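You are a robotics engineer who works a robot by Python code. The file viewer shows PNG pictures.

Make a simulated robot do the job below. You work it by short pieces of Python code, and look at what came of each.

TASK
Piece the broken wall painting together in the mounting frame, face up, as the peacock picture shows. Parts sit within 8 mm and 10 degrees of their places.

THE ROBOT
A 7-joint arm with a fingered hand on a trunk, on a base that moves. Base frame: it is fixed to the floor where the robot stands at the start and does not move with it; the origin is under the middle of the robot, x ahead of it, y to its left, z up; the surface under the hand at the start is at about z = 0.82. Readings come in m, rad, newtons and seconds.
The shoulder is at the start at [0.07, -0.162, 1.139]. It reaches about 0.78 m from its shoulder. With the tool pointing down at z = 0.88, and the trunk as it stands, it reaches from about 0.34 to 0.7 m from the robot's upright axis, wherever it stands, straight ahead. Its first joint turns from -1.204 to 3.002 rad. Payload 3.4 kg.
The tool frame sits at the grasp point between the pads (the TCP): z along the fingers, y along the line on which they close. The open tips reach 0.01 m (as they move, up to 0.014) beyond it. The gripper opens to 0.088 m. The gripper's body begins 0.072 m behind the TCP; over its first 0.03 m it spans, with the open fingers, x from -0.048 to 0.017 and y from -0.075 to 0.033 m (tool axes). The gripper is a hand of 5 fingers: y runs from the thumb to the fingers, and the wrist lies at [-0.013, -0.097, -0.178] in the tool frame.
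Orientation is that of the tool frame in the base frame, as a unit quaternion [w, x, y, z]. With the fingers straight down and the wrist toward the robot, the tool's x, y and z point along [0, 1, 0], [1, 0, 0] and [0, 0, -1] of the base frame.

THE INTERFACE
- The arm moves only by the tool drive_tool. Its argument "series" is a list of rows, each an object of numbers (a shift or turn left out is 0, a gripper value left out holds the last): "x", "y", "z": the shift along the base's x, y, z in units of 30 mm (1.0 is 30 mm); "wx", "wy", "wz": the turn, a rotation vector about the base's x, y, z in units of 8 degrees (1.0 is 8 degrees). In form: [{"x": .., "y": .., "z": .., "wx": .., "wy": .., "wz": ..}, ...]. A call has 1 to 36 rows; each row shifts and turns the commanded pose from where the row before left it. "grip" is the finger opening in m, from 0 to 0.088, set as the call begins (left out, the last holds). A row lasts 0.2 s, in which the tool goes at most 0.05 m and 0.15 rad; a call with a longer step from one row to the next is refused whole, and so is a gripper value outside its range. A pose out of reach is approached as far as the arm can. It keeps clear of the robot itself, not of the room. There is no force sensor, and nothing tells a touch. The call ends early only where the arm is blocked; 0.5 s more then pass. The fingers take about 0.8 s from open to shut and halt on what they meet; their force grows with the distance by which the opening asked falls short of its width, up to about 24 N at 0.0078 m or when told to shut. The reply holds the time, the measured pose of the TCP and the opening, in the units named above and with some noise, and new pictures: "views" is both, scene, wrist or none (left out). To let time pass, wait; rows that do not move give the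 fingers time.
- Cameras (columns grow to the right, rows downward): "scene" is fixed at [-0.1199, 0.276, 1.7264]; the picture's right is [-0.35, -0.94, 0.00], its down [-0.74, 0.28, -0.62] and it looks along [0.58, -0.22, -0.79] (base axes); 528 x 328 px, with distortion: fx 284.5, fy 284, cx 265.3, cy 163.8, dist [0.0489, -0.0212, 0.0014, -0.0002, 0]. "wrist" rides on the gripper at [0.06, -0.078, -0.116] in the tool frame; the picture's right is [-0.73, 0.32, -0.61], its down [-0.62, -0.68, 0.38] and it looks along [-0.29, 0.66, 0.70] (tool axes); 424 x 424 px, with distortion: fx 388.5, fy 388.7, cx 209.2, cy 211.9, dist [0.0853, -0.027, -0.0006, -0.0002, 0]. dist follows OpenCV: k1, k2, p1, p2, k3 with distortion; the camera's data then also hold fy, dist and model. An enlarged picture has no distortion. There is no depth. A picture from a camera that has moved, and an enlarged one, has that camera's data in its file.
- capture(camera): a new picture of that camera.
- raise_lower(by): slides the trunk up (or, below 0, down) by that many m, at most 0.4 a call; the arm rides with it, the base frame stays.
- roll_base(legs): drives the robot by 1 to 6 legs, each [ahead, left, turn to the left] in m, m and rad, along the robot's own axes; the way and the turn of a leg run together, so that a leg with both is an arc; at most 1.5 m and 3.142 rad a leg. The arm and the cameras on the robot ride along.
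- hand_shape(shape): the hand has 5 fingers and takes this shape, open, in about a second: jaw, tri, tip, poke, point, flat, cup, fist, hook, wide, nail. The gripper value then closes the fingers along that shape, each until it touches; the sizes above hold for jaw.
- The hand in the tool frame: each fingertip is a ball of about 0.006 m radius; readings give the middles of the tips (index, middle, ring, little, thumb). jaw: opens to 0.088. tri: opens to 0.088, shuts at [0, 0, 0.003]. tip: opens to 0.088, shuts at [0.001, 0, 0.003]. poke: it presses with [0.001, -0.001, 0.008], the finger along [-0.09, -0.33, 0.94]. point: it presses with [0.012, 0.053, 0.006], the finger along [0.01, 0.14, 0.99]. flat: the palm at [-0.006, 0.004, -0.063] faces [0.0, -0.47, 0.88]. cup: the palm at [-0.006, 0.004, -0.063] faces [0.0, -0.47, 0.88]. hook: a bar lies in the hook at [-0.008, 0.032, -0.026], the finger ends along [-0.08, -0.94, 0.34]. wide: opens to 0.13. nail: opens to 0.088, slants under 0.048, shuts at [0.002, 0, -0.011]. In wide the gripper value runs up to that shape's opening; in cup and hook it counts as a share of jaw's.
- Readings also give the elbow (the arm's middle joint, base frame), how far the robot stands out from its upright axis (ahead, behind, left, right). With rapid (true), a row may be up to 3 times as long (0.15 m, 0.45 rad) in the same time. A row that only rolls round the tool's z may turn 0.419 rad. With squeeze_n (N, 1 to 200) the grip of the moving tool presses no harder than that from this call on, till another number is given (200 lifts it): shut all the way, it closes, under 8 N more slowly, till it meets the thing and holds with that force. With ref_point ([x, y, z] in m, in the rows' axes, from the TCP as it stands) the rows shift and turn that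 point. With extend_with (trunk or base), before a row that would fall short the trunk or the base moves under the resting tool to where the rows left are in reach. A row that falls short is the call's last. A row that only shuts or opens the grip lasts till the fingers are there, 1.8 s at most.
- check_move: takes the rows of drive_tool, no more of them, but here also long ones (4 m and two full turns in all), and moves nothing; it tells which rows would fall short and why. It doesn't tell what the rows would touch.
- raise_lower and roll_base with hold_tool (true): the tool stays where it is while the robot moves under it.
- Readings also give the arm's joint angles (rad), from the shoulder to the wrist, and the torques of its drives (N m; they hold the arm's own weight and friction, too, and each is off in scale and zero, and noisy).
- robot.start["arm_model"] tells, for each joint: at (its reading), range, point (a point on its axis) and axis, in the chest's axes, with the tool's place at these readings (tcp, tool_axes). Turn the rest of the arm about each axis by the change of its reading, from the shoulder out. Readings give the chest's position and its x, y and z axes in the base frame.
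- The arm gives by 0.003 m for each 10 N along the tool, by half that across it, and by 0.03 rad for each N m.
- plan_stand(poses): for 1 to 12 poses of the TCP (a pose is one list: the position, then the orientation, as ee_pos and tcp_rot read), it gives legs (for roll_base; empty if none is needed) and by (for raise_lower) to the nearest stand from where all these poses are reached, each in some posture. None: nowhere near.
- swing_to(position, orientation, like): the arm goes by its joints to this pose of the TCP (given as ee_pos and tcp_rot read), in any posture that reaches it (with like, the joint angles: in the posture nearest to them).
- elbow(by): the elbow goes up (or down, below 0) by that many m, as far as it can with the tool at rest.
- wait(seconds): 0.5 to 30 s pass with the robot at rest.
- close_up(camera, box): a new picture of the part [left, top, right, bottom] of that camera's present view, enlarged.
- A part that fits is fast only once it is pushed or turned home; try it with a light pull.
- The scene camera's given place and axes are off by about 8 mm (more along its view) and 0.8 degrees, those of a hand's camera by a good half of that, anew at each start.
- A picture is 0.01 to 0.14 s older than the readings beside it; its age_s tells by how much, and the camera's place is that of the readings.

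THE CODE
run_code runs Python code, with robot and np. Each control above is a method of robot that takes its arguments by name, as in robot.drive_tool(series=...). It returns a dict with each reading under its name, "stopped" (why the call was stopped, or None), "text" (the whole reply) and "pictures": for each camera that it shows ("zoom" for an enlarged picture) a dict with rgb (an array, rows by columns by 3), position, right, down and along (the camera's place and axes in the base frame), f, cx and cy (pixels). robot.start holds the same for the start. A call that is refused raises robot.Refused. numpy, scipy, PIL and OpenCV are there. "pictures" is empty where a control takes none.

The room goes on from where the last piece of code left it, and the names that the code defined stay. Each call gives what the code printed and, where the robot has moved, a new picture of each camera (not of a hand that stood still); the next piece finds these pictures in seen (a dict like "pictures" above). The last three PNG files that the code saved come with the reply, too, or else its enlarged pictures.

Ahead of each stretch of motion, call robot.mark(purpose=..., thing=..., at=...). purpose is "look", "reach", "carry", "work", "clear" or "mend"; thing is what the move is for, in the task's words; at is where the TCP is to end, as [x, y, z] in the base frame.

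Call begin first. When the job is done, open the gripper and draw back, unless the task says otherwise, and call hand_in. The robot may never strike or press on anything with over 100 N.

Request:
begin()

```text
The code runs in /workdir/runs/start0.
time_s: 0.0
ee_pos: [0.4415, -0.3224, 1.1549]
tcp_rot: [-0.001, 0.706, 0.708, 0.001]
grip_width: 0.0876
shape: jaw
fingertips: [[0.0049, 0.0492, 0.002], [-0.0085, 0.0502, 0.0032], [-0.0227, 0.05, -0.0001], [-0.0363, 0.0487, -0.0155], [-0.0001, -0.0494, 0.0008]]
joint angles: [-0.021, 2.105, 0.307, 1.908, 1.862, -1.052, 0.517]
joint torques: [5.03, 8.81, 4.24, -2.43, -0.18, 0.4, 0.04]
elbow: [0.1009, -0.4211, 1.3035]
trunk travel left (down, up): [-0.625, 0.315]
robot x, y, heading: [0.0028, -0.0021, -0.002]
stands out: [0.506, 0.261, 0.261, 0.501]
chest position: [0.0003, -0.0034, 1.1383]
chest axes: [[1.0, 0.0, -0.0001], [0.0, 1.0, 0.0022], [0.0001, -0.0022, 1.0]]
at 0 s; pictures: scene, wrist
```

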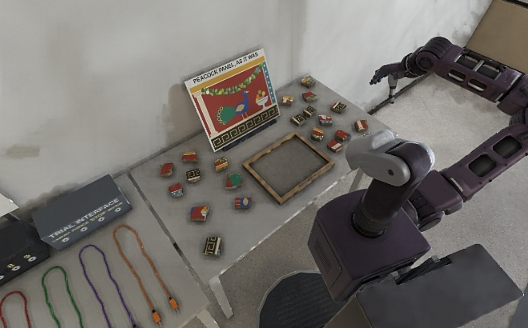

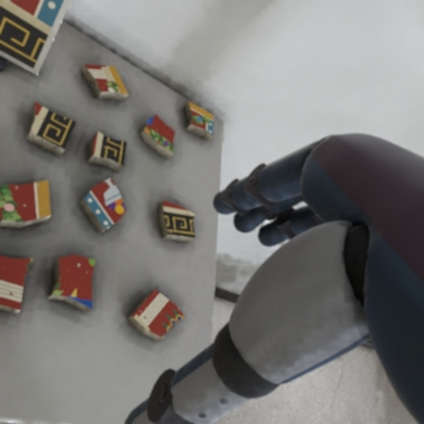

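```python
from PIL import Image
import cv2, os
print(robot.start.keys())
print(robot.start['arm_model'])
print(robot.start['text'])
for k,p in robot.start['pictures'].items():
    print(k,{a:b for a,b in p.items() if a!='rgb'})
r=robot.close_up(camera='scene',box=[140,30,380,270])
p=r['pictures']['zoom']
print(p['rgb'].shape,{a:b for a,b in p.items() if a!='rgb'})
r=robot.close_up(camera='scene',box=[180,45,290,155])
p=r['pictures']['zoom']
print(p['rgb'].shape,{a:b for a,b in p.items() if a!='rgb'})
```

```text
dict_keys(['stopped', 'text', 'time_s', 'ee_pos', 'tcp_rot', 'grip_width', 'shape', 'fingertips', 'joint angles', 'joint torques', 'elbow', 'trunk travel left (down, up)', 'robot x, y, heading', 'stands out', 'chest position', 'chest axes', 'pictures', 'arm_model'])
{'at': [-0.02182, 2.10452, 0.30683, 1.90747, 1.86227, -1.05191, 0.51592], 'range': [[-1.15192, 2.96706], [-0.40143, 2.56563], [-2.56563, 2.56563], [0.03491, 2.51327], [-2.86234, 2.86234], [-1.41372, 1.41372], [-3.00197, 3.00197]], 'point': [[0.0699, -0.0926, 0.0002], [0.0699, -0.1592, 0.0004], [0.0709, -0.2389, 0.0477], [0.1006, -0.4204, 0.1649], [0.1852, -0.4062, 0.1856], [0.3452, -0.33, 0.1958], [0.3783, -0.3301, 0.1518]], 'axis': [[0.0, -1.0, 0.0022], [-0.9998, 0.0, 0.0216], [0.011, -0.8598, 0.5105], [-0.2843, 0.4868, 0.826], [0.9012, 0.4296, 0.0569], [0.3951, -0.8684, 0.2998], [0.6017, -0.002, -0.7987]], 'slides': [False, False, False, False, False, False, False], 'tcp': [0.442, -0.3178, 0.0179], 'tool_axes': [[-0.0011, 1.0, -0.0034], [1.0, 0.0011, -0.0002], [-0.0002, -0.0034, -1.0]]}
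time_s: 0.0
ee_pos: [0.4415, -0.3224, 1.1549]
tcp_rot: [-0.001, 0.706, 0.708, 0.001]
grip_width: 0.0876
shape: jaw
fingertips: [[0.0049, 0.0492, 0.002], [-0.0085, 0.0502, 0.0032], [-0.0227, 0.05, -0.0001], [-0.0363, 0.0487, -0.0155], [-0.0001, -0.0494, 0.0008]]
joint angles: [-0.021, 2.105, 0.307, 1.908, 1.862, -1.052, 0.517]
joint torques: [5.03, 8.81, 4.24, -2.43, -0.18, 0.4, 0.04]
elbow: [0.1009, -0.4211, 1.3035]
trunk travel left (down, up): [-0.625, 0.315]
robot x, y, heading: [0.0028, -0.0021, -0.002]
stands out: [0.506, 0.261, 0.261, 0.501]
chest position: [0.0003, -0.0034, 1.1383]
chest axes: [[1.0, 0.0, -0.0001], [0.0, 1.0, 0.0022], [0.0001, -0.0022, 1.0]]
scene {'position': array([-0.1199,  0.276 ,  1.7264]), 'right': array([-0.3532, -0.9356,  0.    ]), 'down': array([-0.7367,  0.2781, -0.6163]), 'along': array([ 0.5766, -0.2177, -0.7875]), 'f': 284.5, 'cx': 265.3, 'cy': 163.8, 'fy': 284.0, 'dist': array([ 0.0489, -0.0212,  0.0014, -0.0002,  0.    ]), 'model': 'radial', 'age_s': 0.031}
wrist {'position': array([ 0.3628, -0.2629,  1.2691]), 'right': array([ 0.3243, -0.7261,  0.6063]), 'down': array([-0.6805, -0.6243, -0.3836]), 'along': array([ 0.657 , -0.2882, -0.6966]), 'f': 388.5, 'cx': 209.2, 'cy': 211.9, 'fy': 388.7, 'dist': array([ 0.0853, -0.027 , -0.0006, -0.0002,  0.    ]), 'model': 'radial', 'age_s': 0.039}
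(328, 528, 3) {'position': array([-0.1199,  0.276 ,  1.7264]), 'right': array([-0.3532, -0.9356,  0.    ]), 'down': array([-0.7367,  0.2781, -0.6163]), 'along': array([ 0.5766, -0.2177, -0.7875]), 'f': 391.6, 'cx': 271.0, 'cy': 183.0, 'age_s': 0.031}
(328, 528, 3) {'position': array([-0.1199,  0.276 ,  1.7264]), 'right': array([-0.3532, -0.9356,  0.    ]), 'down': array([-0.7367,  0.2781, -0.6163]), 'along': array([ 0.5766, -0.2177, -0.7875]), 'f': 853.3, 'cx': 354.3, 'cy': 354.6, 'age_s': 0.031}
at 0 s; pictures: 002_zoom.png, 003_zoom.png
```

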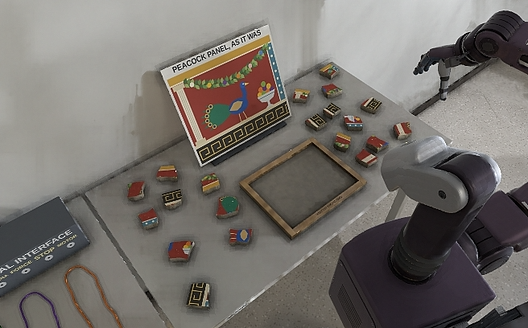

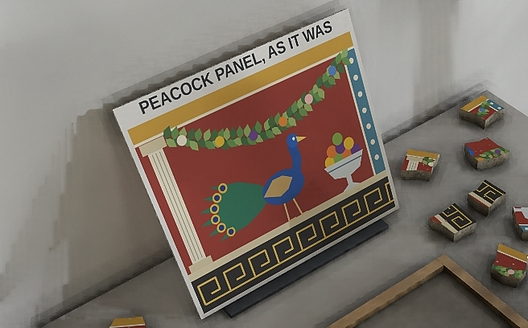

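```python
def proj(p,P):
    P=np.asarray(P,float); d=P-p['position']
    x=d@p['right']; y=d@p['down']; z=d@p['along']
    x=x/z; y=y/z
    if 'dist' in p and p.get('dist') is not None:
        k1,k2,p1,p2,k3=p['dist']; r2=x*x+y*y
        s=1+k1*r2+k2*r2**2+k3*r2**3
        x,y=x*s+2*p1*x*y+p2*(r2+2*x*x), y*s+p1*(r2+2*y*y)+2*p2*x*y
    return np.stack([p['cx']+p['f']*x,p['cy']+p.get('fy',p['f'])*y],-1)
def ray(p,uv):
    uv=np.asarray(uv,float)
    x=(uv[...,0]-p['cx'])/p['f']; y=(uv[...,1]-p['cy'])/p.get('fy',p['f'])
    if 'dist' in p and p.get('dist') is not None:
        k1,k2,p1,p2,k3=p['dist']; x0,y0=x.copy(),y.copy()
        for _ in range(10):
            r2=x*x+y*y; s=1+k1*r2+k2*r2**2+k3*r2**3
            x,y=(x0-(2*p1*x*y+p2*(r2+2*x*x)))/s,(y0-(p1*(r2+2*y*y)+2*p2*x*y))/s
    return x[...,None]*p['right']+y[...,None]*p['down']+p['along']
def onz(p,uv,z):
    d=ray(p,uv); t=(z-p['position'][2])/d[...,2]
    return p['position']+t[...,None]*d
def tiles(cam,box,w,h,ov=0.12):
    out=[]
    nx=max(1,int(np.ceil((box[2]-box[0]-w)/(w*(1-ov))))+1); ny=max(1,int(np.ceil((box[3]-box[1]-h)/(h*(1-ov))))+1)
    for y in np.linspace(box[1],box[3]-h,ny):
        for x in np.linspace(box[0],box[2]-w,nx):
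            b=[int(round(x)),int(round(y)),int(round(x))+w,int(round(y))+h]
            out.append(robot.close_up(camera=cam,box=b)['pictures']['zoom'])
    return out
def render(ts,P):
    acc=np.zeros(P.shape[:2]+(3,),np.float32); ws=np.zeros(P.shape[:2],np.float32)
    for p in ts:
        uv=proj(p,P).astype(np.float32); H,W=p['rgb'].shape[:2]
        w=np.clip(np.minimum(np.minimum(uv[...,0],W-1-uv[...,0]),np.minimum(uv[...,1],H-1-uv[...,1]))/15,0,1)
        w*=((P-p['position'])@p['along']>0)
        im=cv2.remap(p['rgb'],uv[...,0],uv[...,1],cv2.INTER_CUBIC)
        acc+=im*w[...,None]; ws+=w
    return (acc/np.maximum(ws,1e-6)[...,None]).clip(0,255).astype(np.uint8)
def grid(x0,x1,y0,y1,z,res):
    # image up = +x, right = -y
    xs=np.arange(x1,x0,-res); ys=np.arange(y1,y0,-res)
    X,Y=np.meshgrid(xs,ys,indexing='ij')
    return np.stack([X,Y,np.full_like(X,z)],-1)
def save(im,name): Image.fromarray(im).save(name)
S0=tiles('scene',[150,40,380,265],88,55)
print(len(S0),S0[0]['f'],S0[0]['rgb'].shape)
im=render(S0,grid(0.2,0.8,-0.5,0.5,0.835,0.0007))
save(im,'top.png'); print(im.shape)
```

```text
15 1706.6 (328, 528, 3)
(858, 1429, 3)
at 0 s; pictures: top.png
```

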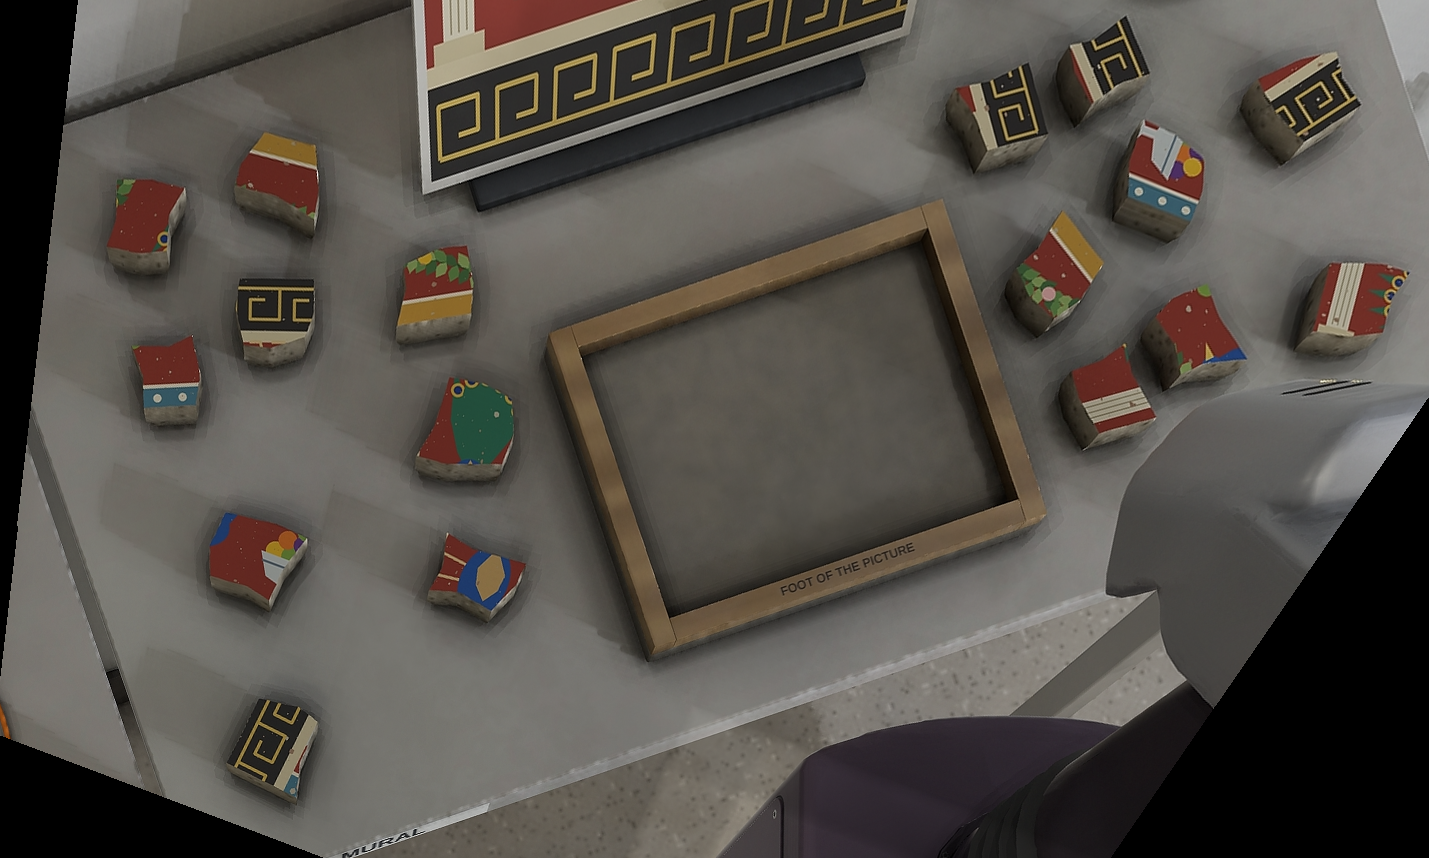

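```python
im=render(S0,grid(0.35,1.0,-0.62,0.1,0.835,0.0006))
save(im,'top.png'); print(im.shape)
W0=tiles('wrist',[0,0,284,424],106,106)
print(len(W0),W0[0]['f'],W0[0]['rgb'].shape)
im=render(W0,grid(0.35,1.0,-0.62,0.1,0.835,0.0006))
save(im,'topw.png'); print(im.shape)
```

```text
(1084, 1200, 3)
15 1595.1 (424, 424, 3)
(1084, 1200, 3)
at 0 s; pictures: top.png, topw.png
```

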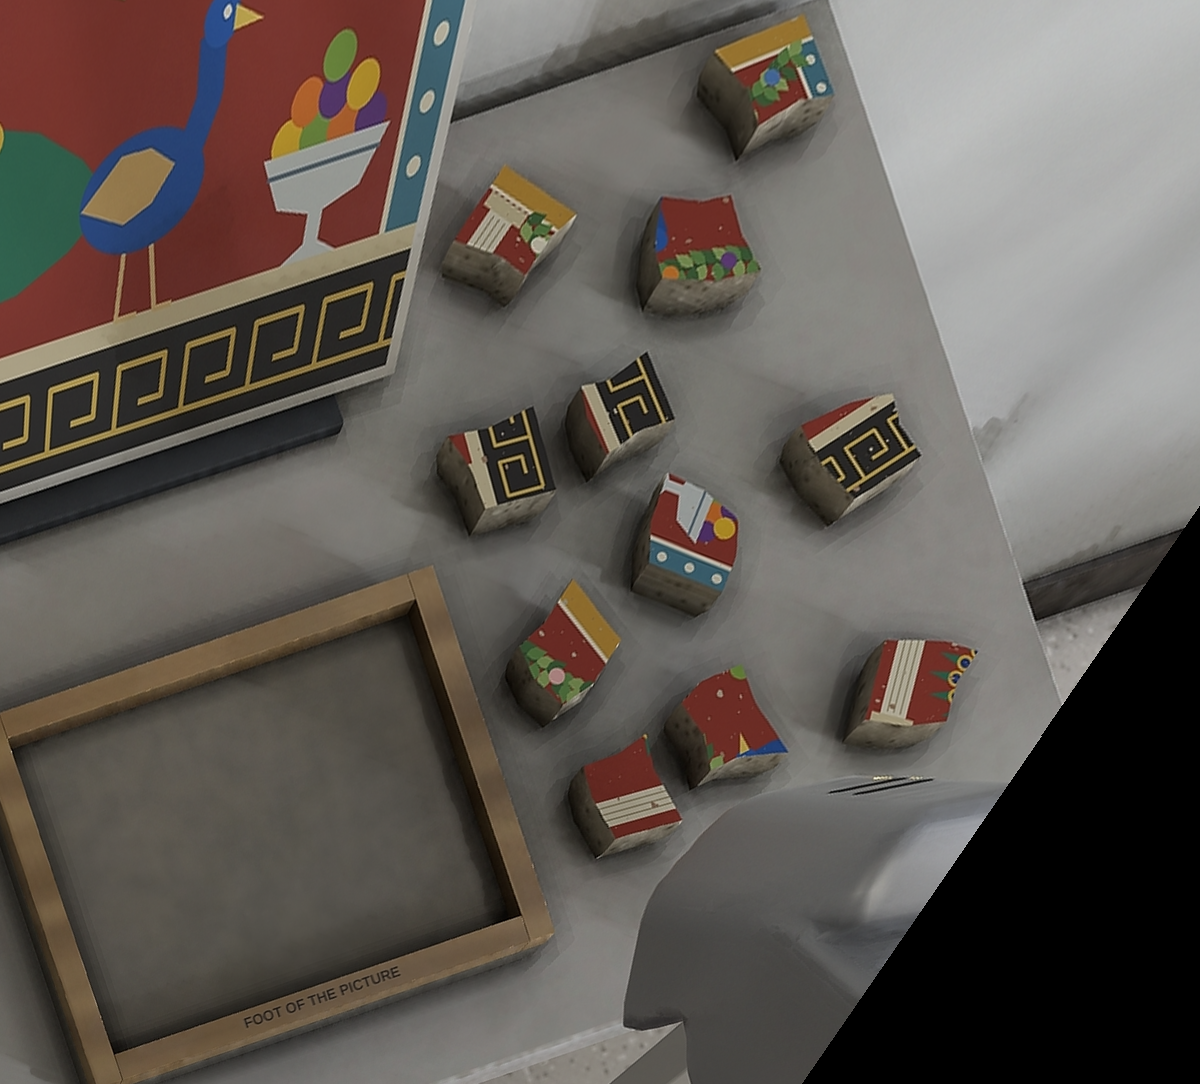

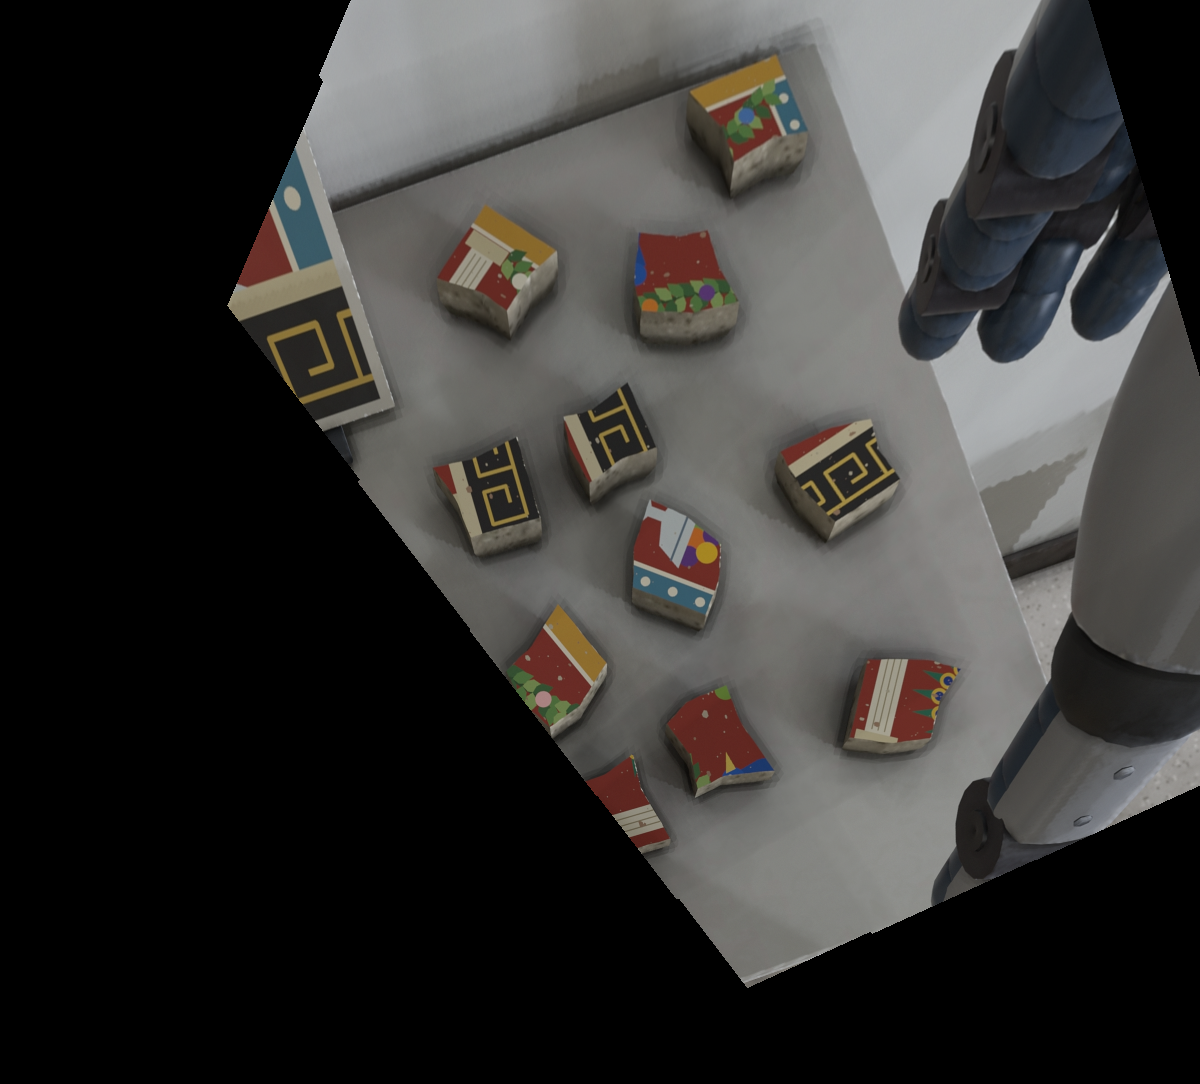

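```python
def virt(ts,box,scale,base):
    # undistorted virtual view with given scale
    W=int((box[2]-box[0])*scale); H=int((box[3]-box[1])*scale)
    p={k:base[k] for k in ['position','right','down','along']}
    p['f']=base['f']*scale; p['cx']=(base['cx']-box[0])*scale; p['cy']=(base['cy']-box[1])*scale
    U,V=np.meshgrid(np.arange(W),np.arange(H))
    P=p['position']+ray(p,np.stack([U,V],-1))
    p['rgb']=render(ts,P); return p
sc=robot.start['pictures']['scene']
VR=virt(S0,[175,42,290,160],8,sc)
save(VR['rgb'],'ref.png'); print(VR['rgb'].shape)
```

```text
(944, 920, 3)
at 0 s; pictures: ref.png
```

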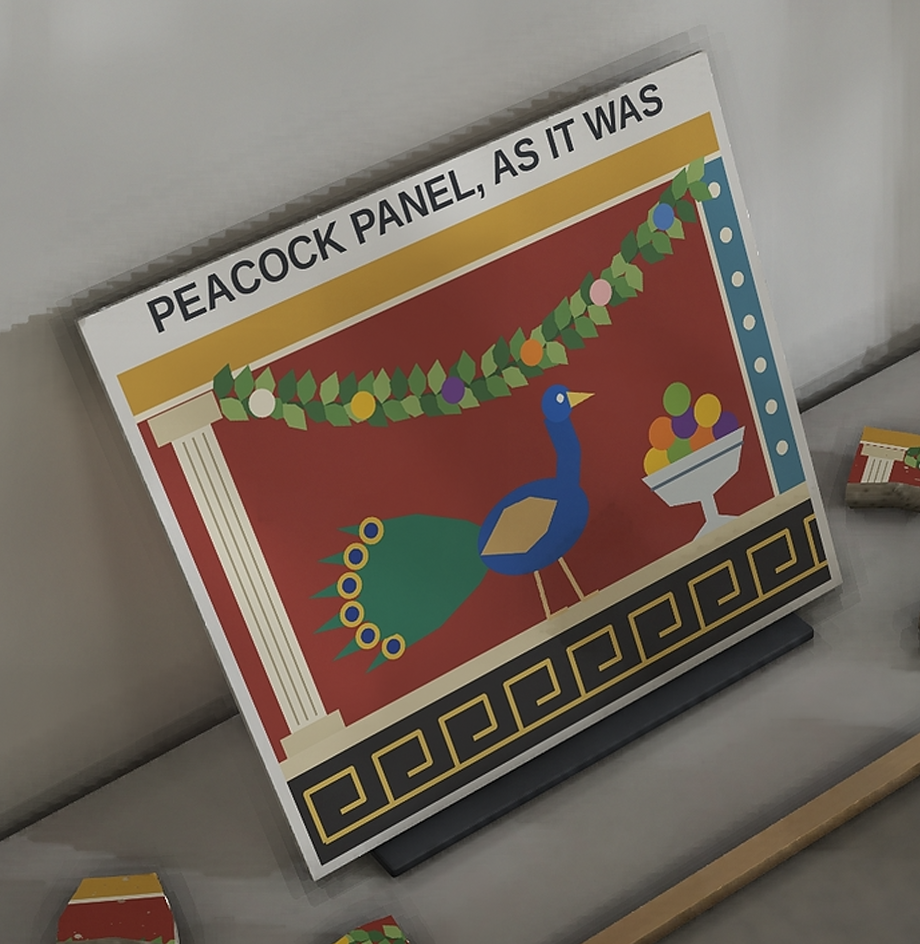

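```python
from scipy.optimize import least_squares
from scipy.spatial.transform import Rotation as Rot
cor=np.array([[117,375],[710,112],[830,578],[322,865]],float)
# refine by viewing crops
cr=[]
for c in cor:
    M=np.array([[8,0,-8*c[0]+160],[0,8,-8*c[1]+160]],float)
    t=cv2.warpAffine(VR['rgb'],M,(320,320),flags=cv2.INTER_CUBIC); cv2.drawMarker(t,(160,160),(255,0,255),cv2.MARKER_CROSS,30,1); cr.append(t)
save(np.hstack(cr),'cor.png')
K=np.array([[VR['f'],0,VR['cx']],[0,VR['f'],VR['cy']],[0,0,1]])
Hh=cv2.getPerspectiveTransform(np.float32([[0,0],[1,0],[1,1],[0,1]]),np.float32(cor))
A=np.linalg.inv(K)@Hh; print('aspect',np.linalg.norm(A[:,0])/np.linalg.norm(A[:,1]),np.degrees(np.arccos(A[:,0]@A[:,1]/np.linalg.norm(A[:,0])/np.linalg.norm(A[:,1]))))
# stereo
def px2w(uv,z=0.835,x1=1.0,y1=0.1,res=0.0006): return np.array([x1-uv[1]*res,y1-uv[0]*res,z])
wr=robot.start['pictures']['wrist']
pairs=[((771,77),(746,116)),((729,260),(707,292)),((539,244),(519,281)),((724,528),(706,552)),((557,676),(543,699)),((719,693),(705,714)),((688,567),(672,591)),((955,679),(939,696))]
for a,b in pairs:
    d1=px2w(a)-sc['position']; d2=px2w(b)-wr['position']
    t=np.linalg.lstsq(np.stack([d1,-d2],1),wr['position']-sc['position'],rcond=None)[0]
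    print((sc['position']+t[0]*d1).round(4),(wr['position']+t[1]*d2).round(4))
```

```text
aspect 1.3080927480015871 89.5463638513348
[ 0.929  -0.3478  0.8556] [ 0.9197 -0.346   0.8432]
[ 0.82   -0.3221  0.8572] [ 0.8111 -0.3224  0.8478]
[ 0.8319 -0.2123  0.8549] [ 0.8218 -0.2125  0.8439]
[ 0.6624 -0.3186  0.8581] [ 0.6556 -0.321   0.8537]
[ 0.5801 -0.224   0.8528] [ 0.5735 -0.227   0.8492]
[ 0.568  -0.3175  0.8554] [ 0.5628 -0.3205  0.8533]
[ 0.6414 -0.2989  0.856 ] [ 0.6345 -0.3016  0.8518]
[ 0.5698 -0.449   0.8635] [ 0.5681 -0.4503  0.8633]
at 0 s; pictures: cor.png
```

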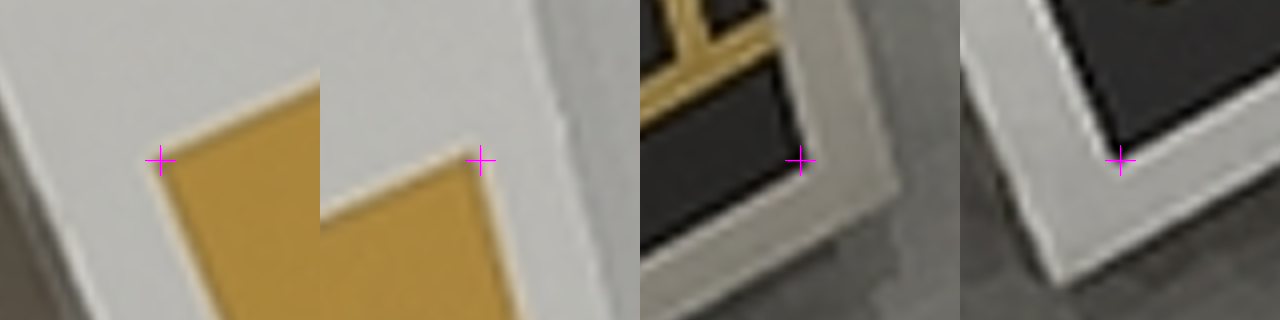

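```python
cor=np.array([[116.8,374.7],[709.6,110.8],[831,579],[322,865.3]],float)
Hh=cv2.getPerspectiveTransform(np.float32([[0,0],[1,0],[1,1],[0,1]]),np.float32(cor))
A=np.linalg.inv(K)@Hh; asp=np.linalg.norm(A[:,0])/np.linalg.norm(A[:,1]); print(asp)
RW,RH=960,736; PAD=80
U,V=np.meshgrid((np.arange(RW+2*PAD)-PAD)/RW,(np.arange(RH+2*PAD)-PAD)/RH)
q=np.stack([U,V,np.ones_like(U)],-1)@Hh.T; q=q[...,:2]/q[...,2:]
REF=render(S0,VR['position']+ray(VR,q)); save(REF,'ref.png')
# approx centres of top faces (z=.835 rendering)
c1={'A':(148,215),'B':(280,175),'C':(276,313),'D':(436,285),'E':(168,375),'F':(470,422),'G':(256,553),'H':(480,572),'I':(274,745)}
c2={'J':(775,75),'K':(518,218),'L':(703,240),'M':(505,460),'N':(628,405),'O':(862,443),'P':(694,535),'Q':(568,648),'R':(730,722),'S':(632,795),'T':(918,683)}
cen={}
for k,v in c1.items(): cen[k]=onz(sc,proj(sc,px2w(v,0.835,0.8,0.5,0.0007)),0.845)
for k,v in c2.items(): cen[k]=onz(sc,proj(sc,px2w(v)),0.845)
RES=0.00025; N=360
def patch(ts,c,z,res=RES,n=N,ang=0):
    a=(np.arange(n)-n/2)*res; U,V=np.meshgrid(a,a)
    ex=np.array([np.cos(ang),np.sin(ang)]); ey=np.array([-np.sin(ang),np.cos(ang)])
    P=np.zeros((n,n,3)); P[...,:2]=np.asarray(c[:2])-V[...,None]*ex-U[...,None]*ey; P[...,2]=z
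    return render(ts,P)
pat={k:patch(S0,cen[k],0.845) for k in cen}
def sheet(ims,cols,labels=None):
    ims=[i.copy() for i in ims]
    if labels:
        for i,l in zip(ims,labels): cv2.putText(i,str(l),(4,24),0,0.8,(255,255,0),2)
    while len(ims)%cols: ims.append(np.zeros_like(ims[0]))
    return np.vstack([np.hstack(ims[i:i+cols]) for i in range(0,len(ims),cols)])
ks=list(cen)
save(sheet([pat[k] for k in ks[:12]],4,ks[:12]),'p1.png'); save(sheet([pat[k] for k in ks[12:]],4,ks[12:]),'p2.png')
for k in cen: print(k,cen[k].round(3))
```

```text
1.2992988296075747
A [0.641 0.395 0.845]
B [0.669 0.304 0.845]
C [0.573 0.306 0.845]
D [0.592 0.196 0.845]
E [0.53  0.381 0.845]
F [0.498 0.172 0.845]
G [0.407 0.32  0.845]
H [0.394 0.165 0.845]
I [0.274 0.308 0.845]
J [ 0.943 -0.358  0.845]
K [ 0.858 -0.205  0.845]
L [ 0.845 -0.315  0.845]
M [ 0.714 -0.198  0.845]
N [ 0.747 -0.271  0.845]
O [ 0.725 -0.409  0.845]
P [ 0.67  -0.31   0.845]
Q [ 0.603 -0.235  0.845]
R [ 0.559 -0.331  0.845]
S [ 0.516 -0.273  0.845]
T [ 0.582 -0.443  0.845]
at 0 s; pictures: ref.png, p1.png, p2.png
```

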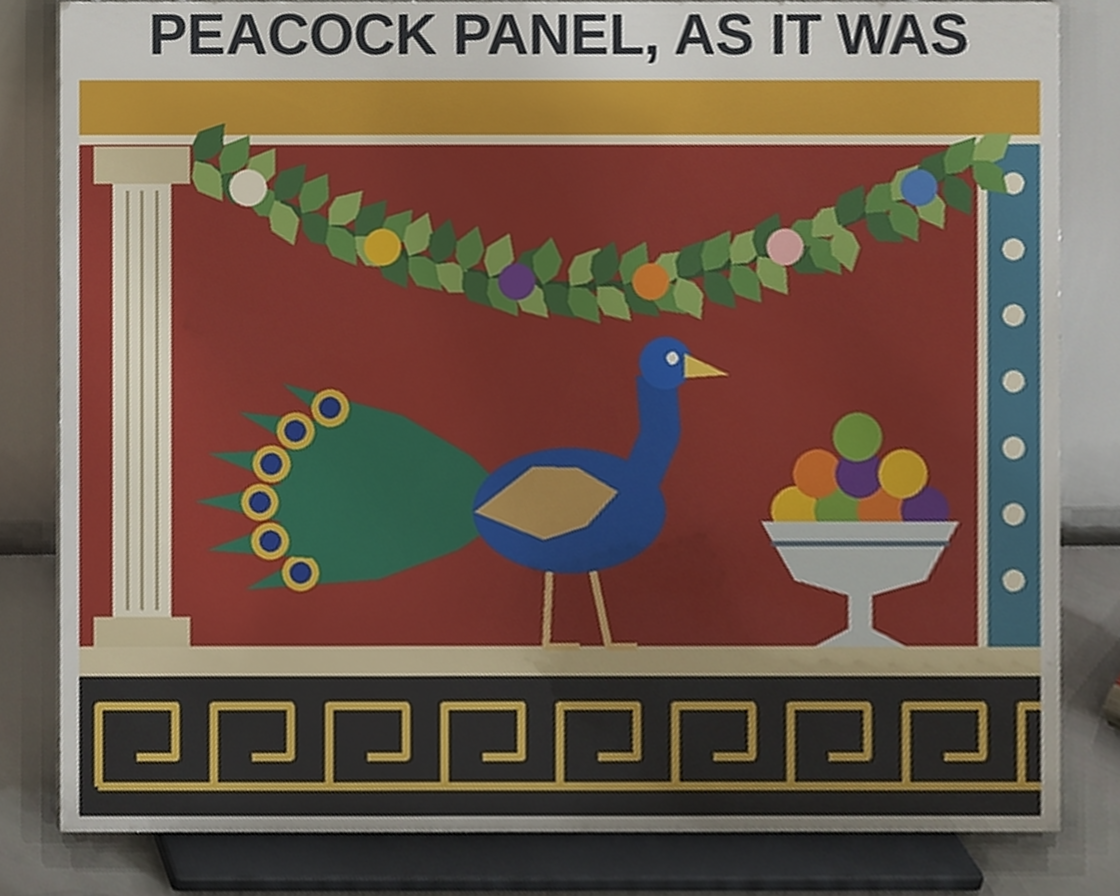

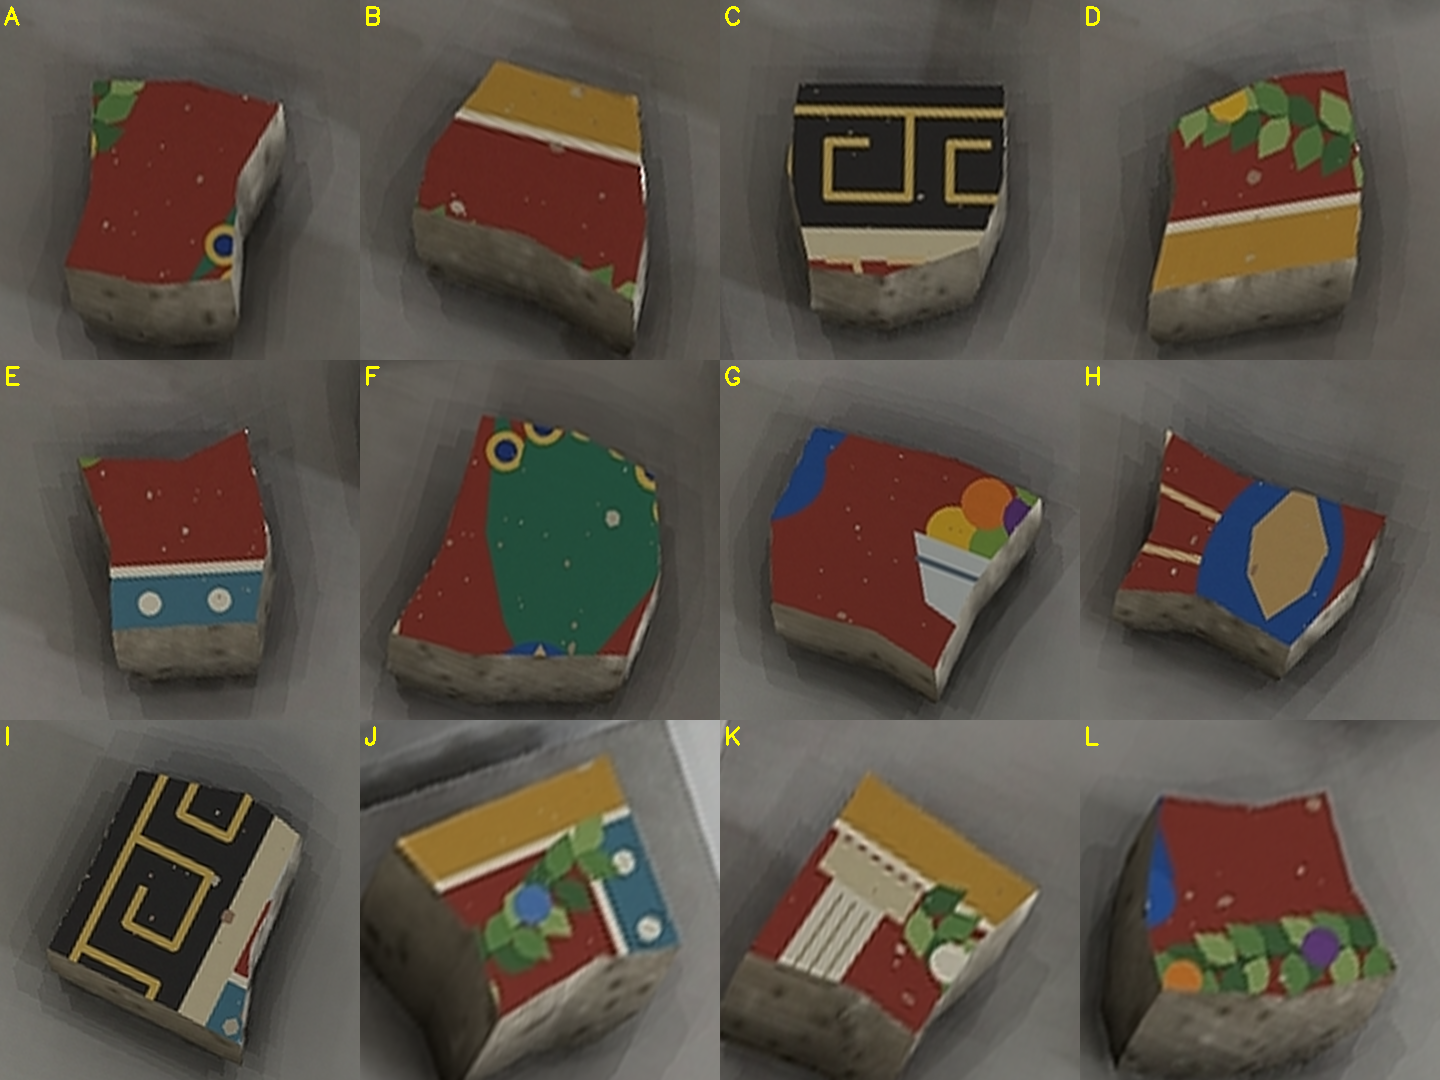

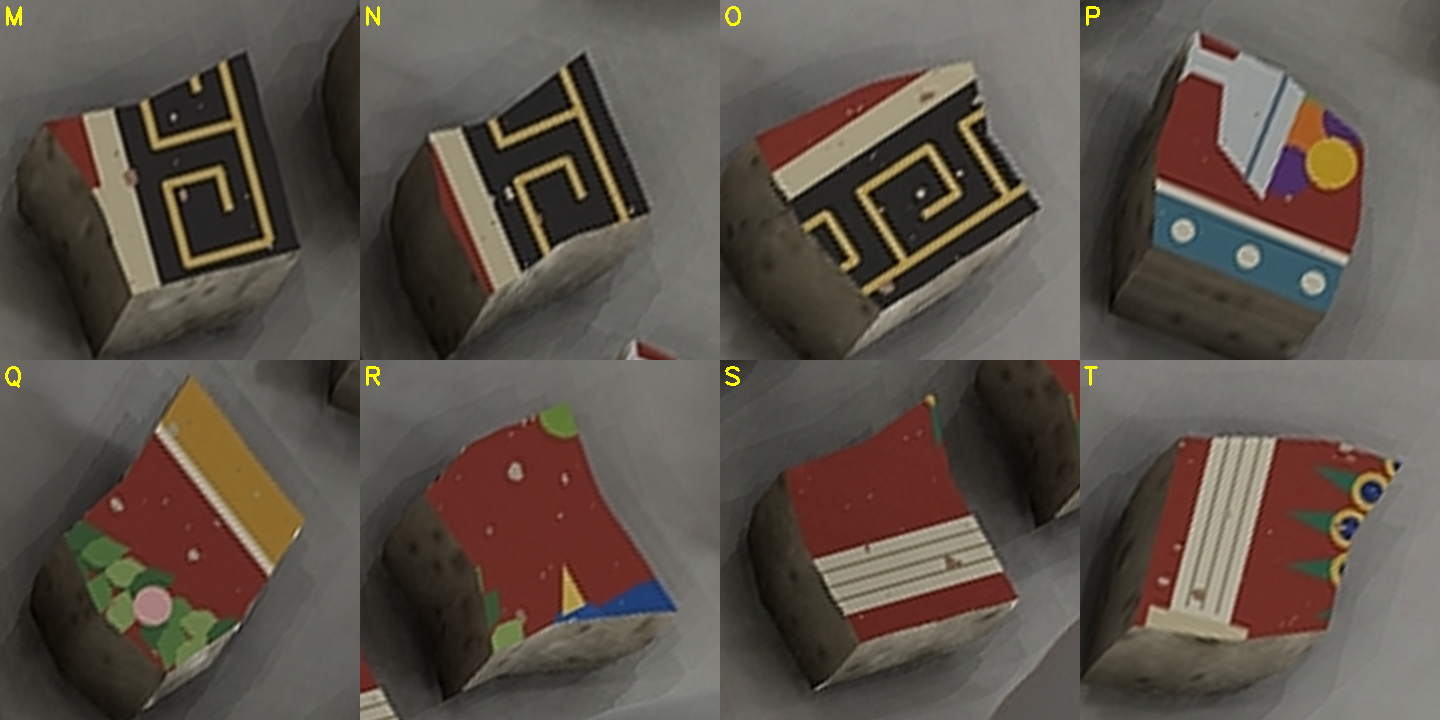

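```python
raw={
'A':[(94,81),(188,81),(280,102),(239,178),(233,279),(160,283),(68,267),(90,180)],
'B':[(498,61),(637,96),(641,190),(634,298),(523,232),(415,209),(428,153)],
'C':[(799,85),(1003,87),(1001,170),(982,243),(885,279),(809,270),(789,165)],
'D':[(1175,121),(1252,82),(1344,71),(1361,170),(1356,259),(1152,292),(1175,200)],
'E':[(81,459),(180,460),(246,430),(265,530),(259,622),(114,630),(110,545)],
'F':[(484,416),(575,425),(655,467),(660,570),(622,657),(505,655),(393,633),(447,530)],
'G':[(815,428),(930,450),(1040,498),(975,583),(935,668),(865,627),(773,603),(773,512)],
'H':[(1168,430),(1270,485),(1385,517),(1345,585),(1287,646),(1205,597),(1116,589),(1152,515)],
'I':[(138,772),(225,783),(299,829),(255,935),(240,1046),(140,995),(50,950)],
'J':[(398,840),(607,756),(680,946),(590,962),(498,1015),(468,925)],
'K':[(866,772),(1040,888),(975,955),(921,1032),(842,982),(748,953)],
'L':[(1162,797),(1245,806),(1326,792),(1348,885),(1396,968),(1275,995),(1162,988),(1145,890)],
'M':[(47,123),(150,98),(245,51),(300,246),(133,293),(100,203)],
'N':[(429,135),(505,112),(585,51),(650,212),(560,240),(491,292),(445,215)],
'O':[(755,138),(858,88),(972,61),(990,135),(1040,208),(878,311),(805,232)],
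'P':[(1198,31),(1290,75),(1362,133),(1360,225),(1323,313),(1152,243),(1160,130)],
'Q':[(191,375),(305,520),(245,615),(163,676),(100,615),(65,532),(135,465)],
'R':[(425,491),(485,432),(570,403),(605,505),(677,610),(580,617),(493,652),(472,565)],
'S':[(783,470),(865,443),(934,394),(957,495),(1018,597),(859,642),(812,560)],
'T':[(1179,437),(1300,438),(1402,460),(1352,540),(1329,630),(1235,641),(1139,628)]}
poly={k:np.array(v,float)%360 for k,v in raw.items()}
layout=['KDBQJ','SALRE','TFHGP','MNCOI']
from scipy.ndimage import map_coordinates
REFf=cv2.GaussianBlur(REF.astype(np.float32),(0,0),2.0)
def pmask(pl,n=360,er=5):
    m=np.zeros((n,n),np.uint8); cv2.fillPoly(m,[np.round(pl).astype(np.int32)],1)
    return cv2.erode(m,np.ones((2*er+1,2*er+1),np.uint8)) if er else m
def samp(im,xy): return np.stack([map_coordinates(im[...,c],[xy[:,1],xy[:,0]],order=1,mode='nearest') for c in range(3)],1)
def R2(a): return np.array([[np.cos(a),-np.sin(a)],[np.sin(a),np.cos(a)]])
reg={}
for r_,row in enumerate(layout):
  for c_,k in enumerate(row):
    m=pmask(poly[k]); im=cv2.GaussianBlur(pat[k].astype(np.float32),(0,0),2.0)
    best=[]
    cands=[c_] if k not in 'NO' else [1,3]
    for cc in cands:
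      cx,cy=PAD+RW*(cc+.5)/5,PAD+RH*(r_+.5)/4
      x0,y0=int(cx-180-55),int(cy-180-55)
      big=cv2.copyMakeBorder(REFf,300,300,300,300,cv2.BORDER_REPLICATE)[y0+300:y0+770,x0+300:x0+770]
      bs=cv2.resize(big,None,fx=.25,fy=.25,interpolation=cv2.INTER_AREA)
      b=None
      for a in np.arange(0,360,3):
        M=np.hstack([R2(np.radians(a)),(180-R2(np.radians(a))@[180,180])[:,None]])
        t=cv2.resize(cv2.warpAffine(im*1.12,M,(360,360)),(90,90),interpolation=cv2.INTER_AREA); mm=cv2.resize(cv2.warpAffine(m,M,(360,360)),(90,90),interpolation=cv2.INTER_NEAREST).astype(np.float32)
        s=cv2.matchTemplate(bs,t,cv2.TM_SQDIFF,mask=mm)/mm.sum(); mn,_,l,_=cv2.minMaxLoc(s)
        if b is None or mn<b[0]: b=(mn,a,x0+l[0]*4+180,y0+l[1]*4+180)
      ys,xs=np.nonzero(m[::3,::3]); pts=np.stack([xs,ys],1)*3.0; col=samp(im,pts)
      def f(x):
        q=(pts-180)@R2(x[0]).T*x[3]+x[1:3]
        return np.r_[(samp(REFf,q)-col*x[4:7]-x[7]).ravel(),(x[3]-1)*3000]
      s=least_squares(f,[np.radians(b[1]),b[2],b[3],1,1.1,1.1,1.1,0],x_scale=[.01,1,1,.01,.1,.1,.1,5],loss='soft_l1',f_scale=10)
      best.append((s.cost/len(pts),s.x)); print(k,cc,round(b[0]),round(s.cost/len(pts)),np.degrees(s.x[0]).round(1),s.x[1:4].round(3))
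    reg[k]=min(best,key=lambda t:t[0])[1]
out=(REF*0.35).astype(np.uint8)
for k,x in reg.items():
    A_=R2(x[0])*x[3]; M=np.hstack([A_,(x[1:3]-A_@[180,180])[:,None]])
    w=cv2.warpAffine(pat[k],M,out.shape[1::-1]); mm=cv2.warpAffine(pmask(poly[k],er=0),M,out.shape[1::-1])>0
    out[mm]=w[mm]; cv2.putText(out,k,(int(x[1]),int(x[2])),0,1,(255,255,255),2)
save(out,'asm.png')
```

```text
K 0 669 65 325.6 [175.581 165.034   0.946]
D 1 572 29 189.2 [363.287 169.987   0.939]
B 2 366 40 345.7 [558.209 181.515   0.938]
Q 3 702 38 308.3 [752.666 188.192   0.935]
J 4 588 53 21.8 [927.496 186.782   0.937]
S 0 1198 61 105.6 [166.055 304.05    0.947]
A 1 427 11 73.6 [376.154 350.376   0.936]
L 2 417 29 193.2 [561.869 336.937   0.945]
R 3 277 26 115.6 [757.383 364.521   0.939]
E 4 217 17 272.8 [9.54916e+02 3.48913e+02 9.46000e-01]
T 0 855 45 345.9 [179.65  533.039   0.946]
F 1 694 25 260.9 [377.864 526.756   0.94 ]
H 2 505 31 245.1 [551.548 527.971   0.945]
G 3 290 35 339.7 [752.011 533.335   0.943]
P 4 1445 22 248.1 [9.42315e+02 5.29514e+02 9.41000e-01]
M 0 2402 53 105.0 [175.297 719.29    0.94 ]
N 1 1998 60 112.7 [397.39  725.892   0.946]
N 3 2734 49 112.8 [743.561 725.7     0.944]
C 2 1873 43 178.9 [567.498 721.193   0.939]
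O 1 2683 63 33.0 [366.727 716.977   0.942]
O 3 3762 49 33.1 [712.874 716.777   0.941]
I 4 1758 28 243.6 [939.902 719.746   0.944]
at 0 s; pictures: asm.png
```

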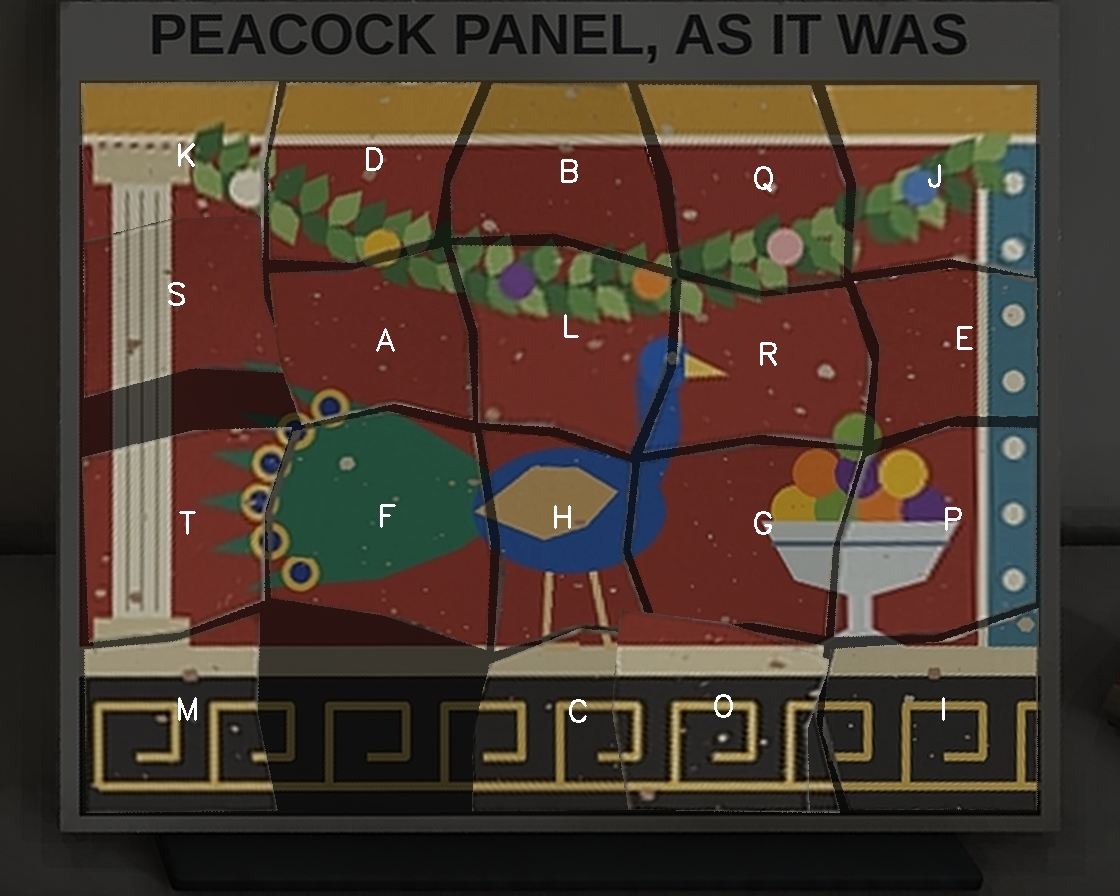

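```python
def refit(k,x0,fixs=None):
    m=pmask(poly[k]); im=cv2.GaussianBlur(pat[k].astype(np.float32),(0,0),2.0)
    ys,xs=np.nonzero(m[::2,::2]); pts=np.stack([xs,ys],1)*2.0; col=samp(im,pts)
    def f(x):
        q=(pts-180)@R2(x[0]).T*x[3]+x[1:3]
        return np.r_[(samp(REFf,q)-col*x[4:7]-x[7]).ravel(),(x[3]-.942)*3000]
    s=least_squares(f,x0,x_scale=[.01,1,1,.01,.1,.1,.1,5],loss='soft_l1',f_scale=10)
    print(k,s.cost/len(pts),s.x[:4]); return s.x
reg['N']=refit('N',[np.radians(112.8),743.5,725.7,.944,1.1,1.1,1.1,0])
reg['O']=refit('O',[np.radians(33),366.7,717,.942,1.1,1.1,1.1,0])
reg['S']=refit('S',[np.radians(105.6),166,358,.942,1.1,1.1,1.1,0])
out=(REF*0.2).astype(np.uint8)
for k,x in reg.items():
    A_=R2(x[0])*x[3]; M=np.hstack([A_,(x[1:3]-A_@[180,180])[:,None]])
    w=cv2.warpAffine(pat[k],M,out.shape[1::-1]); mm=cv2.warpAffine(pmask(poly[k],er=0),M,out.shape[1::-1])>0
    out[mm]=w[mm]; cv2.putText(out,k,(int(x[1]),int(x[2])),0,1,(255,255,255),2)
save(out,'asm.png')
fr=patch(S0,[0.503,-0.058],0.839,res=0.00025,n=1300,ang=np.radians(19)); save(fr[100:1200],'fr.png')
print(robot.plan_stand.__doc__)
```

```text
N 48.93369574455025 [  1.9681587  743.56443579 725.69942009   0.94426531]
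O 62.02140815567777 [5.76820193e-01 3.66728438e+02 7.16977530e+02 9.41532662e-01]
S 54.16418309486423 [  1.8430962  166.11330637 355.5279652    0.94562872]
None
at 0 s; pictures: asm.png, fr.png
```

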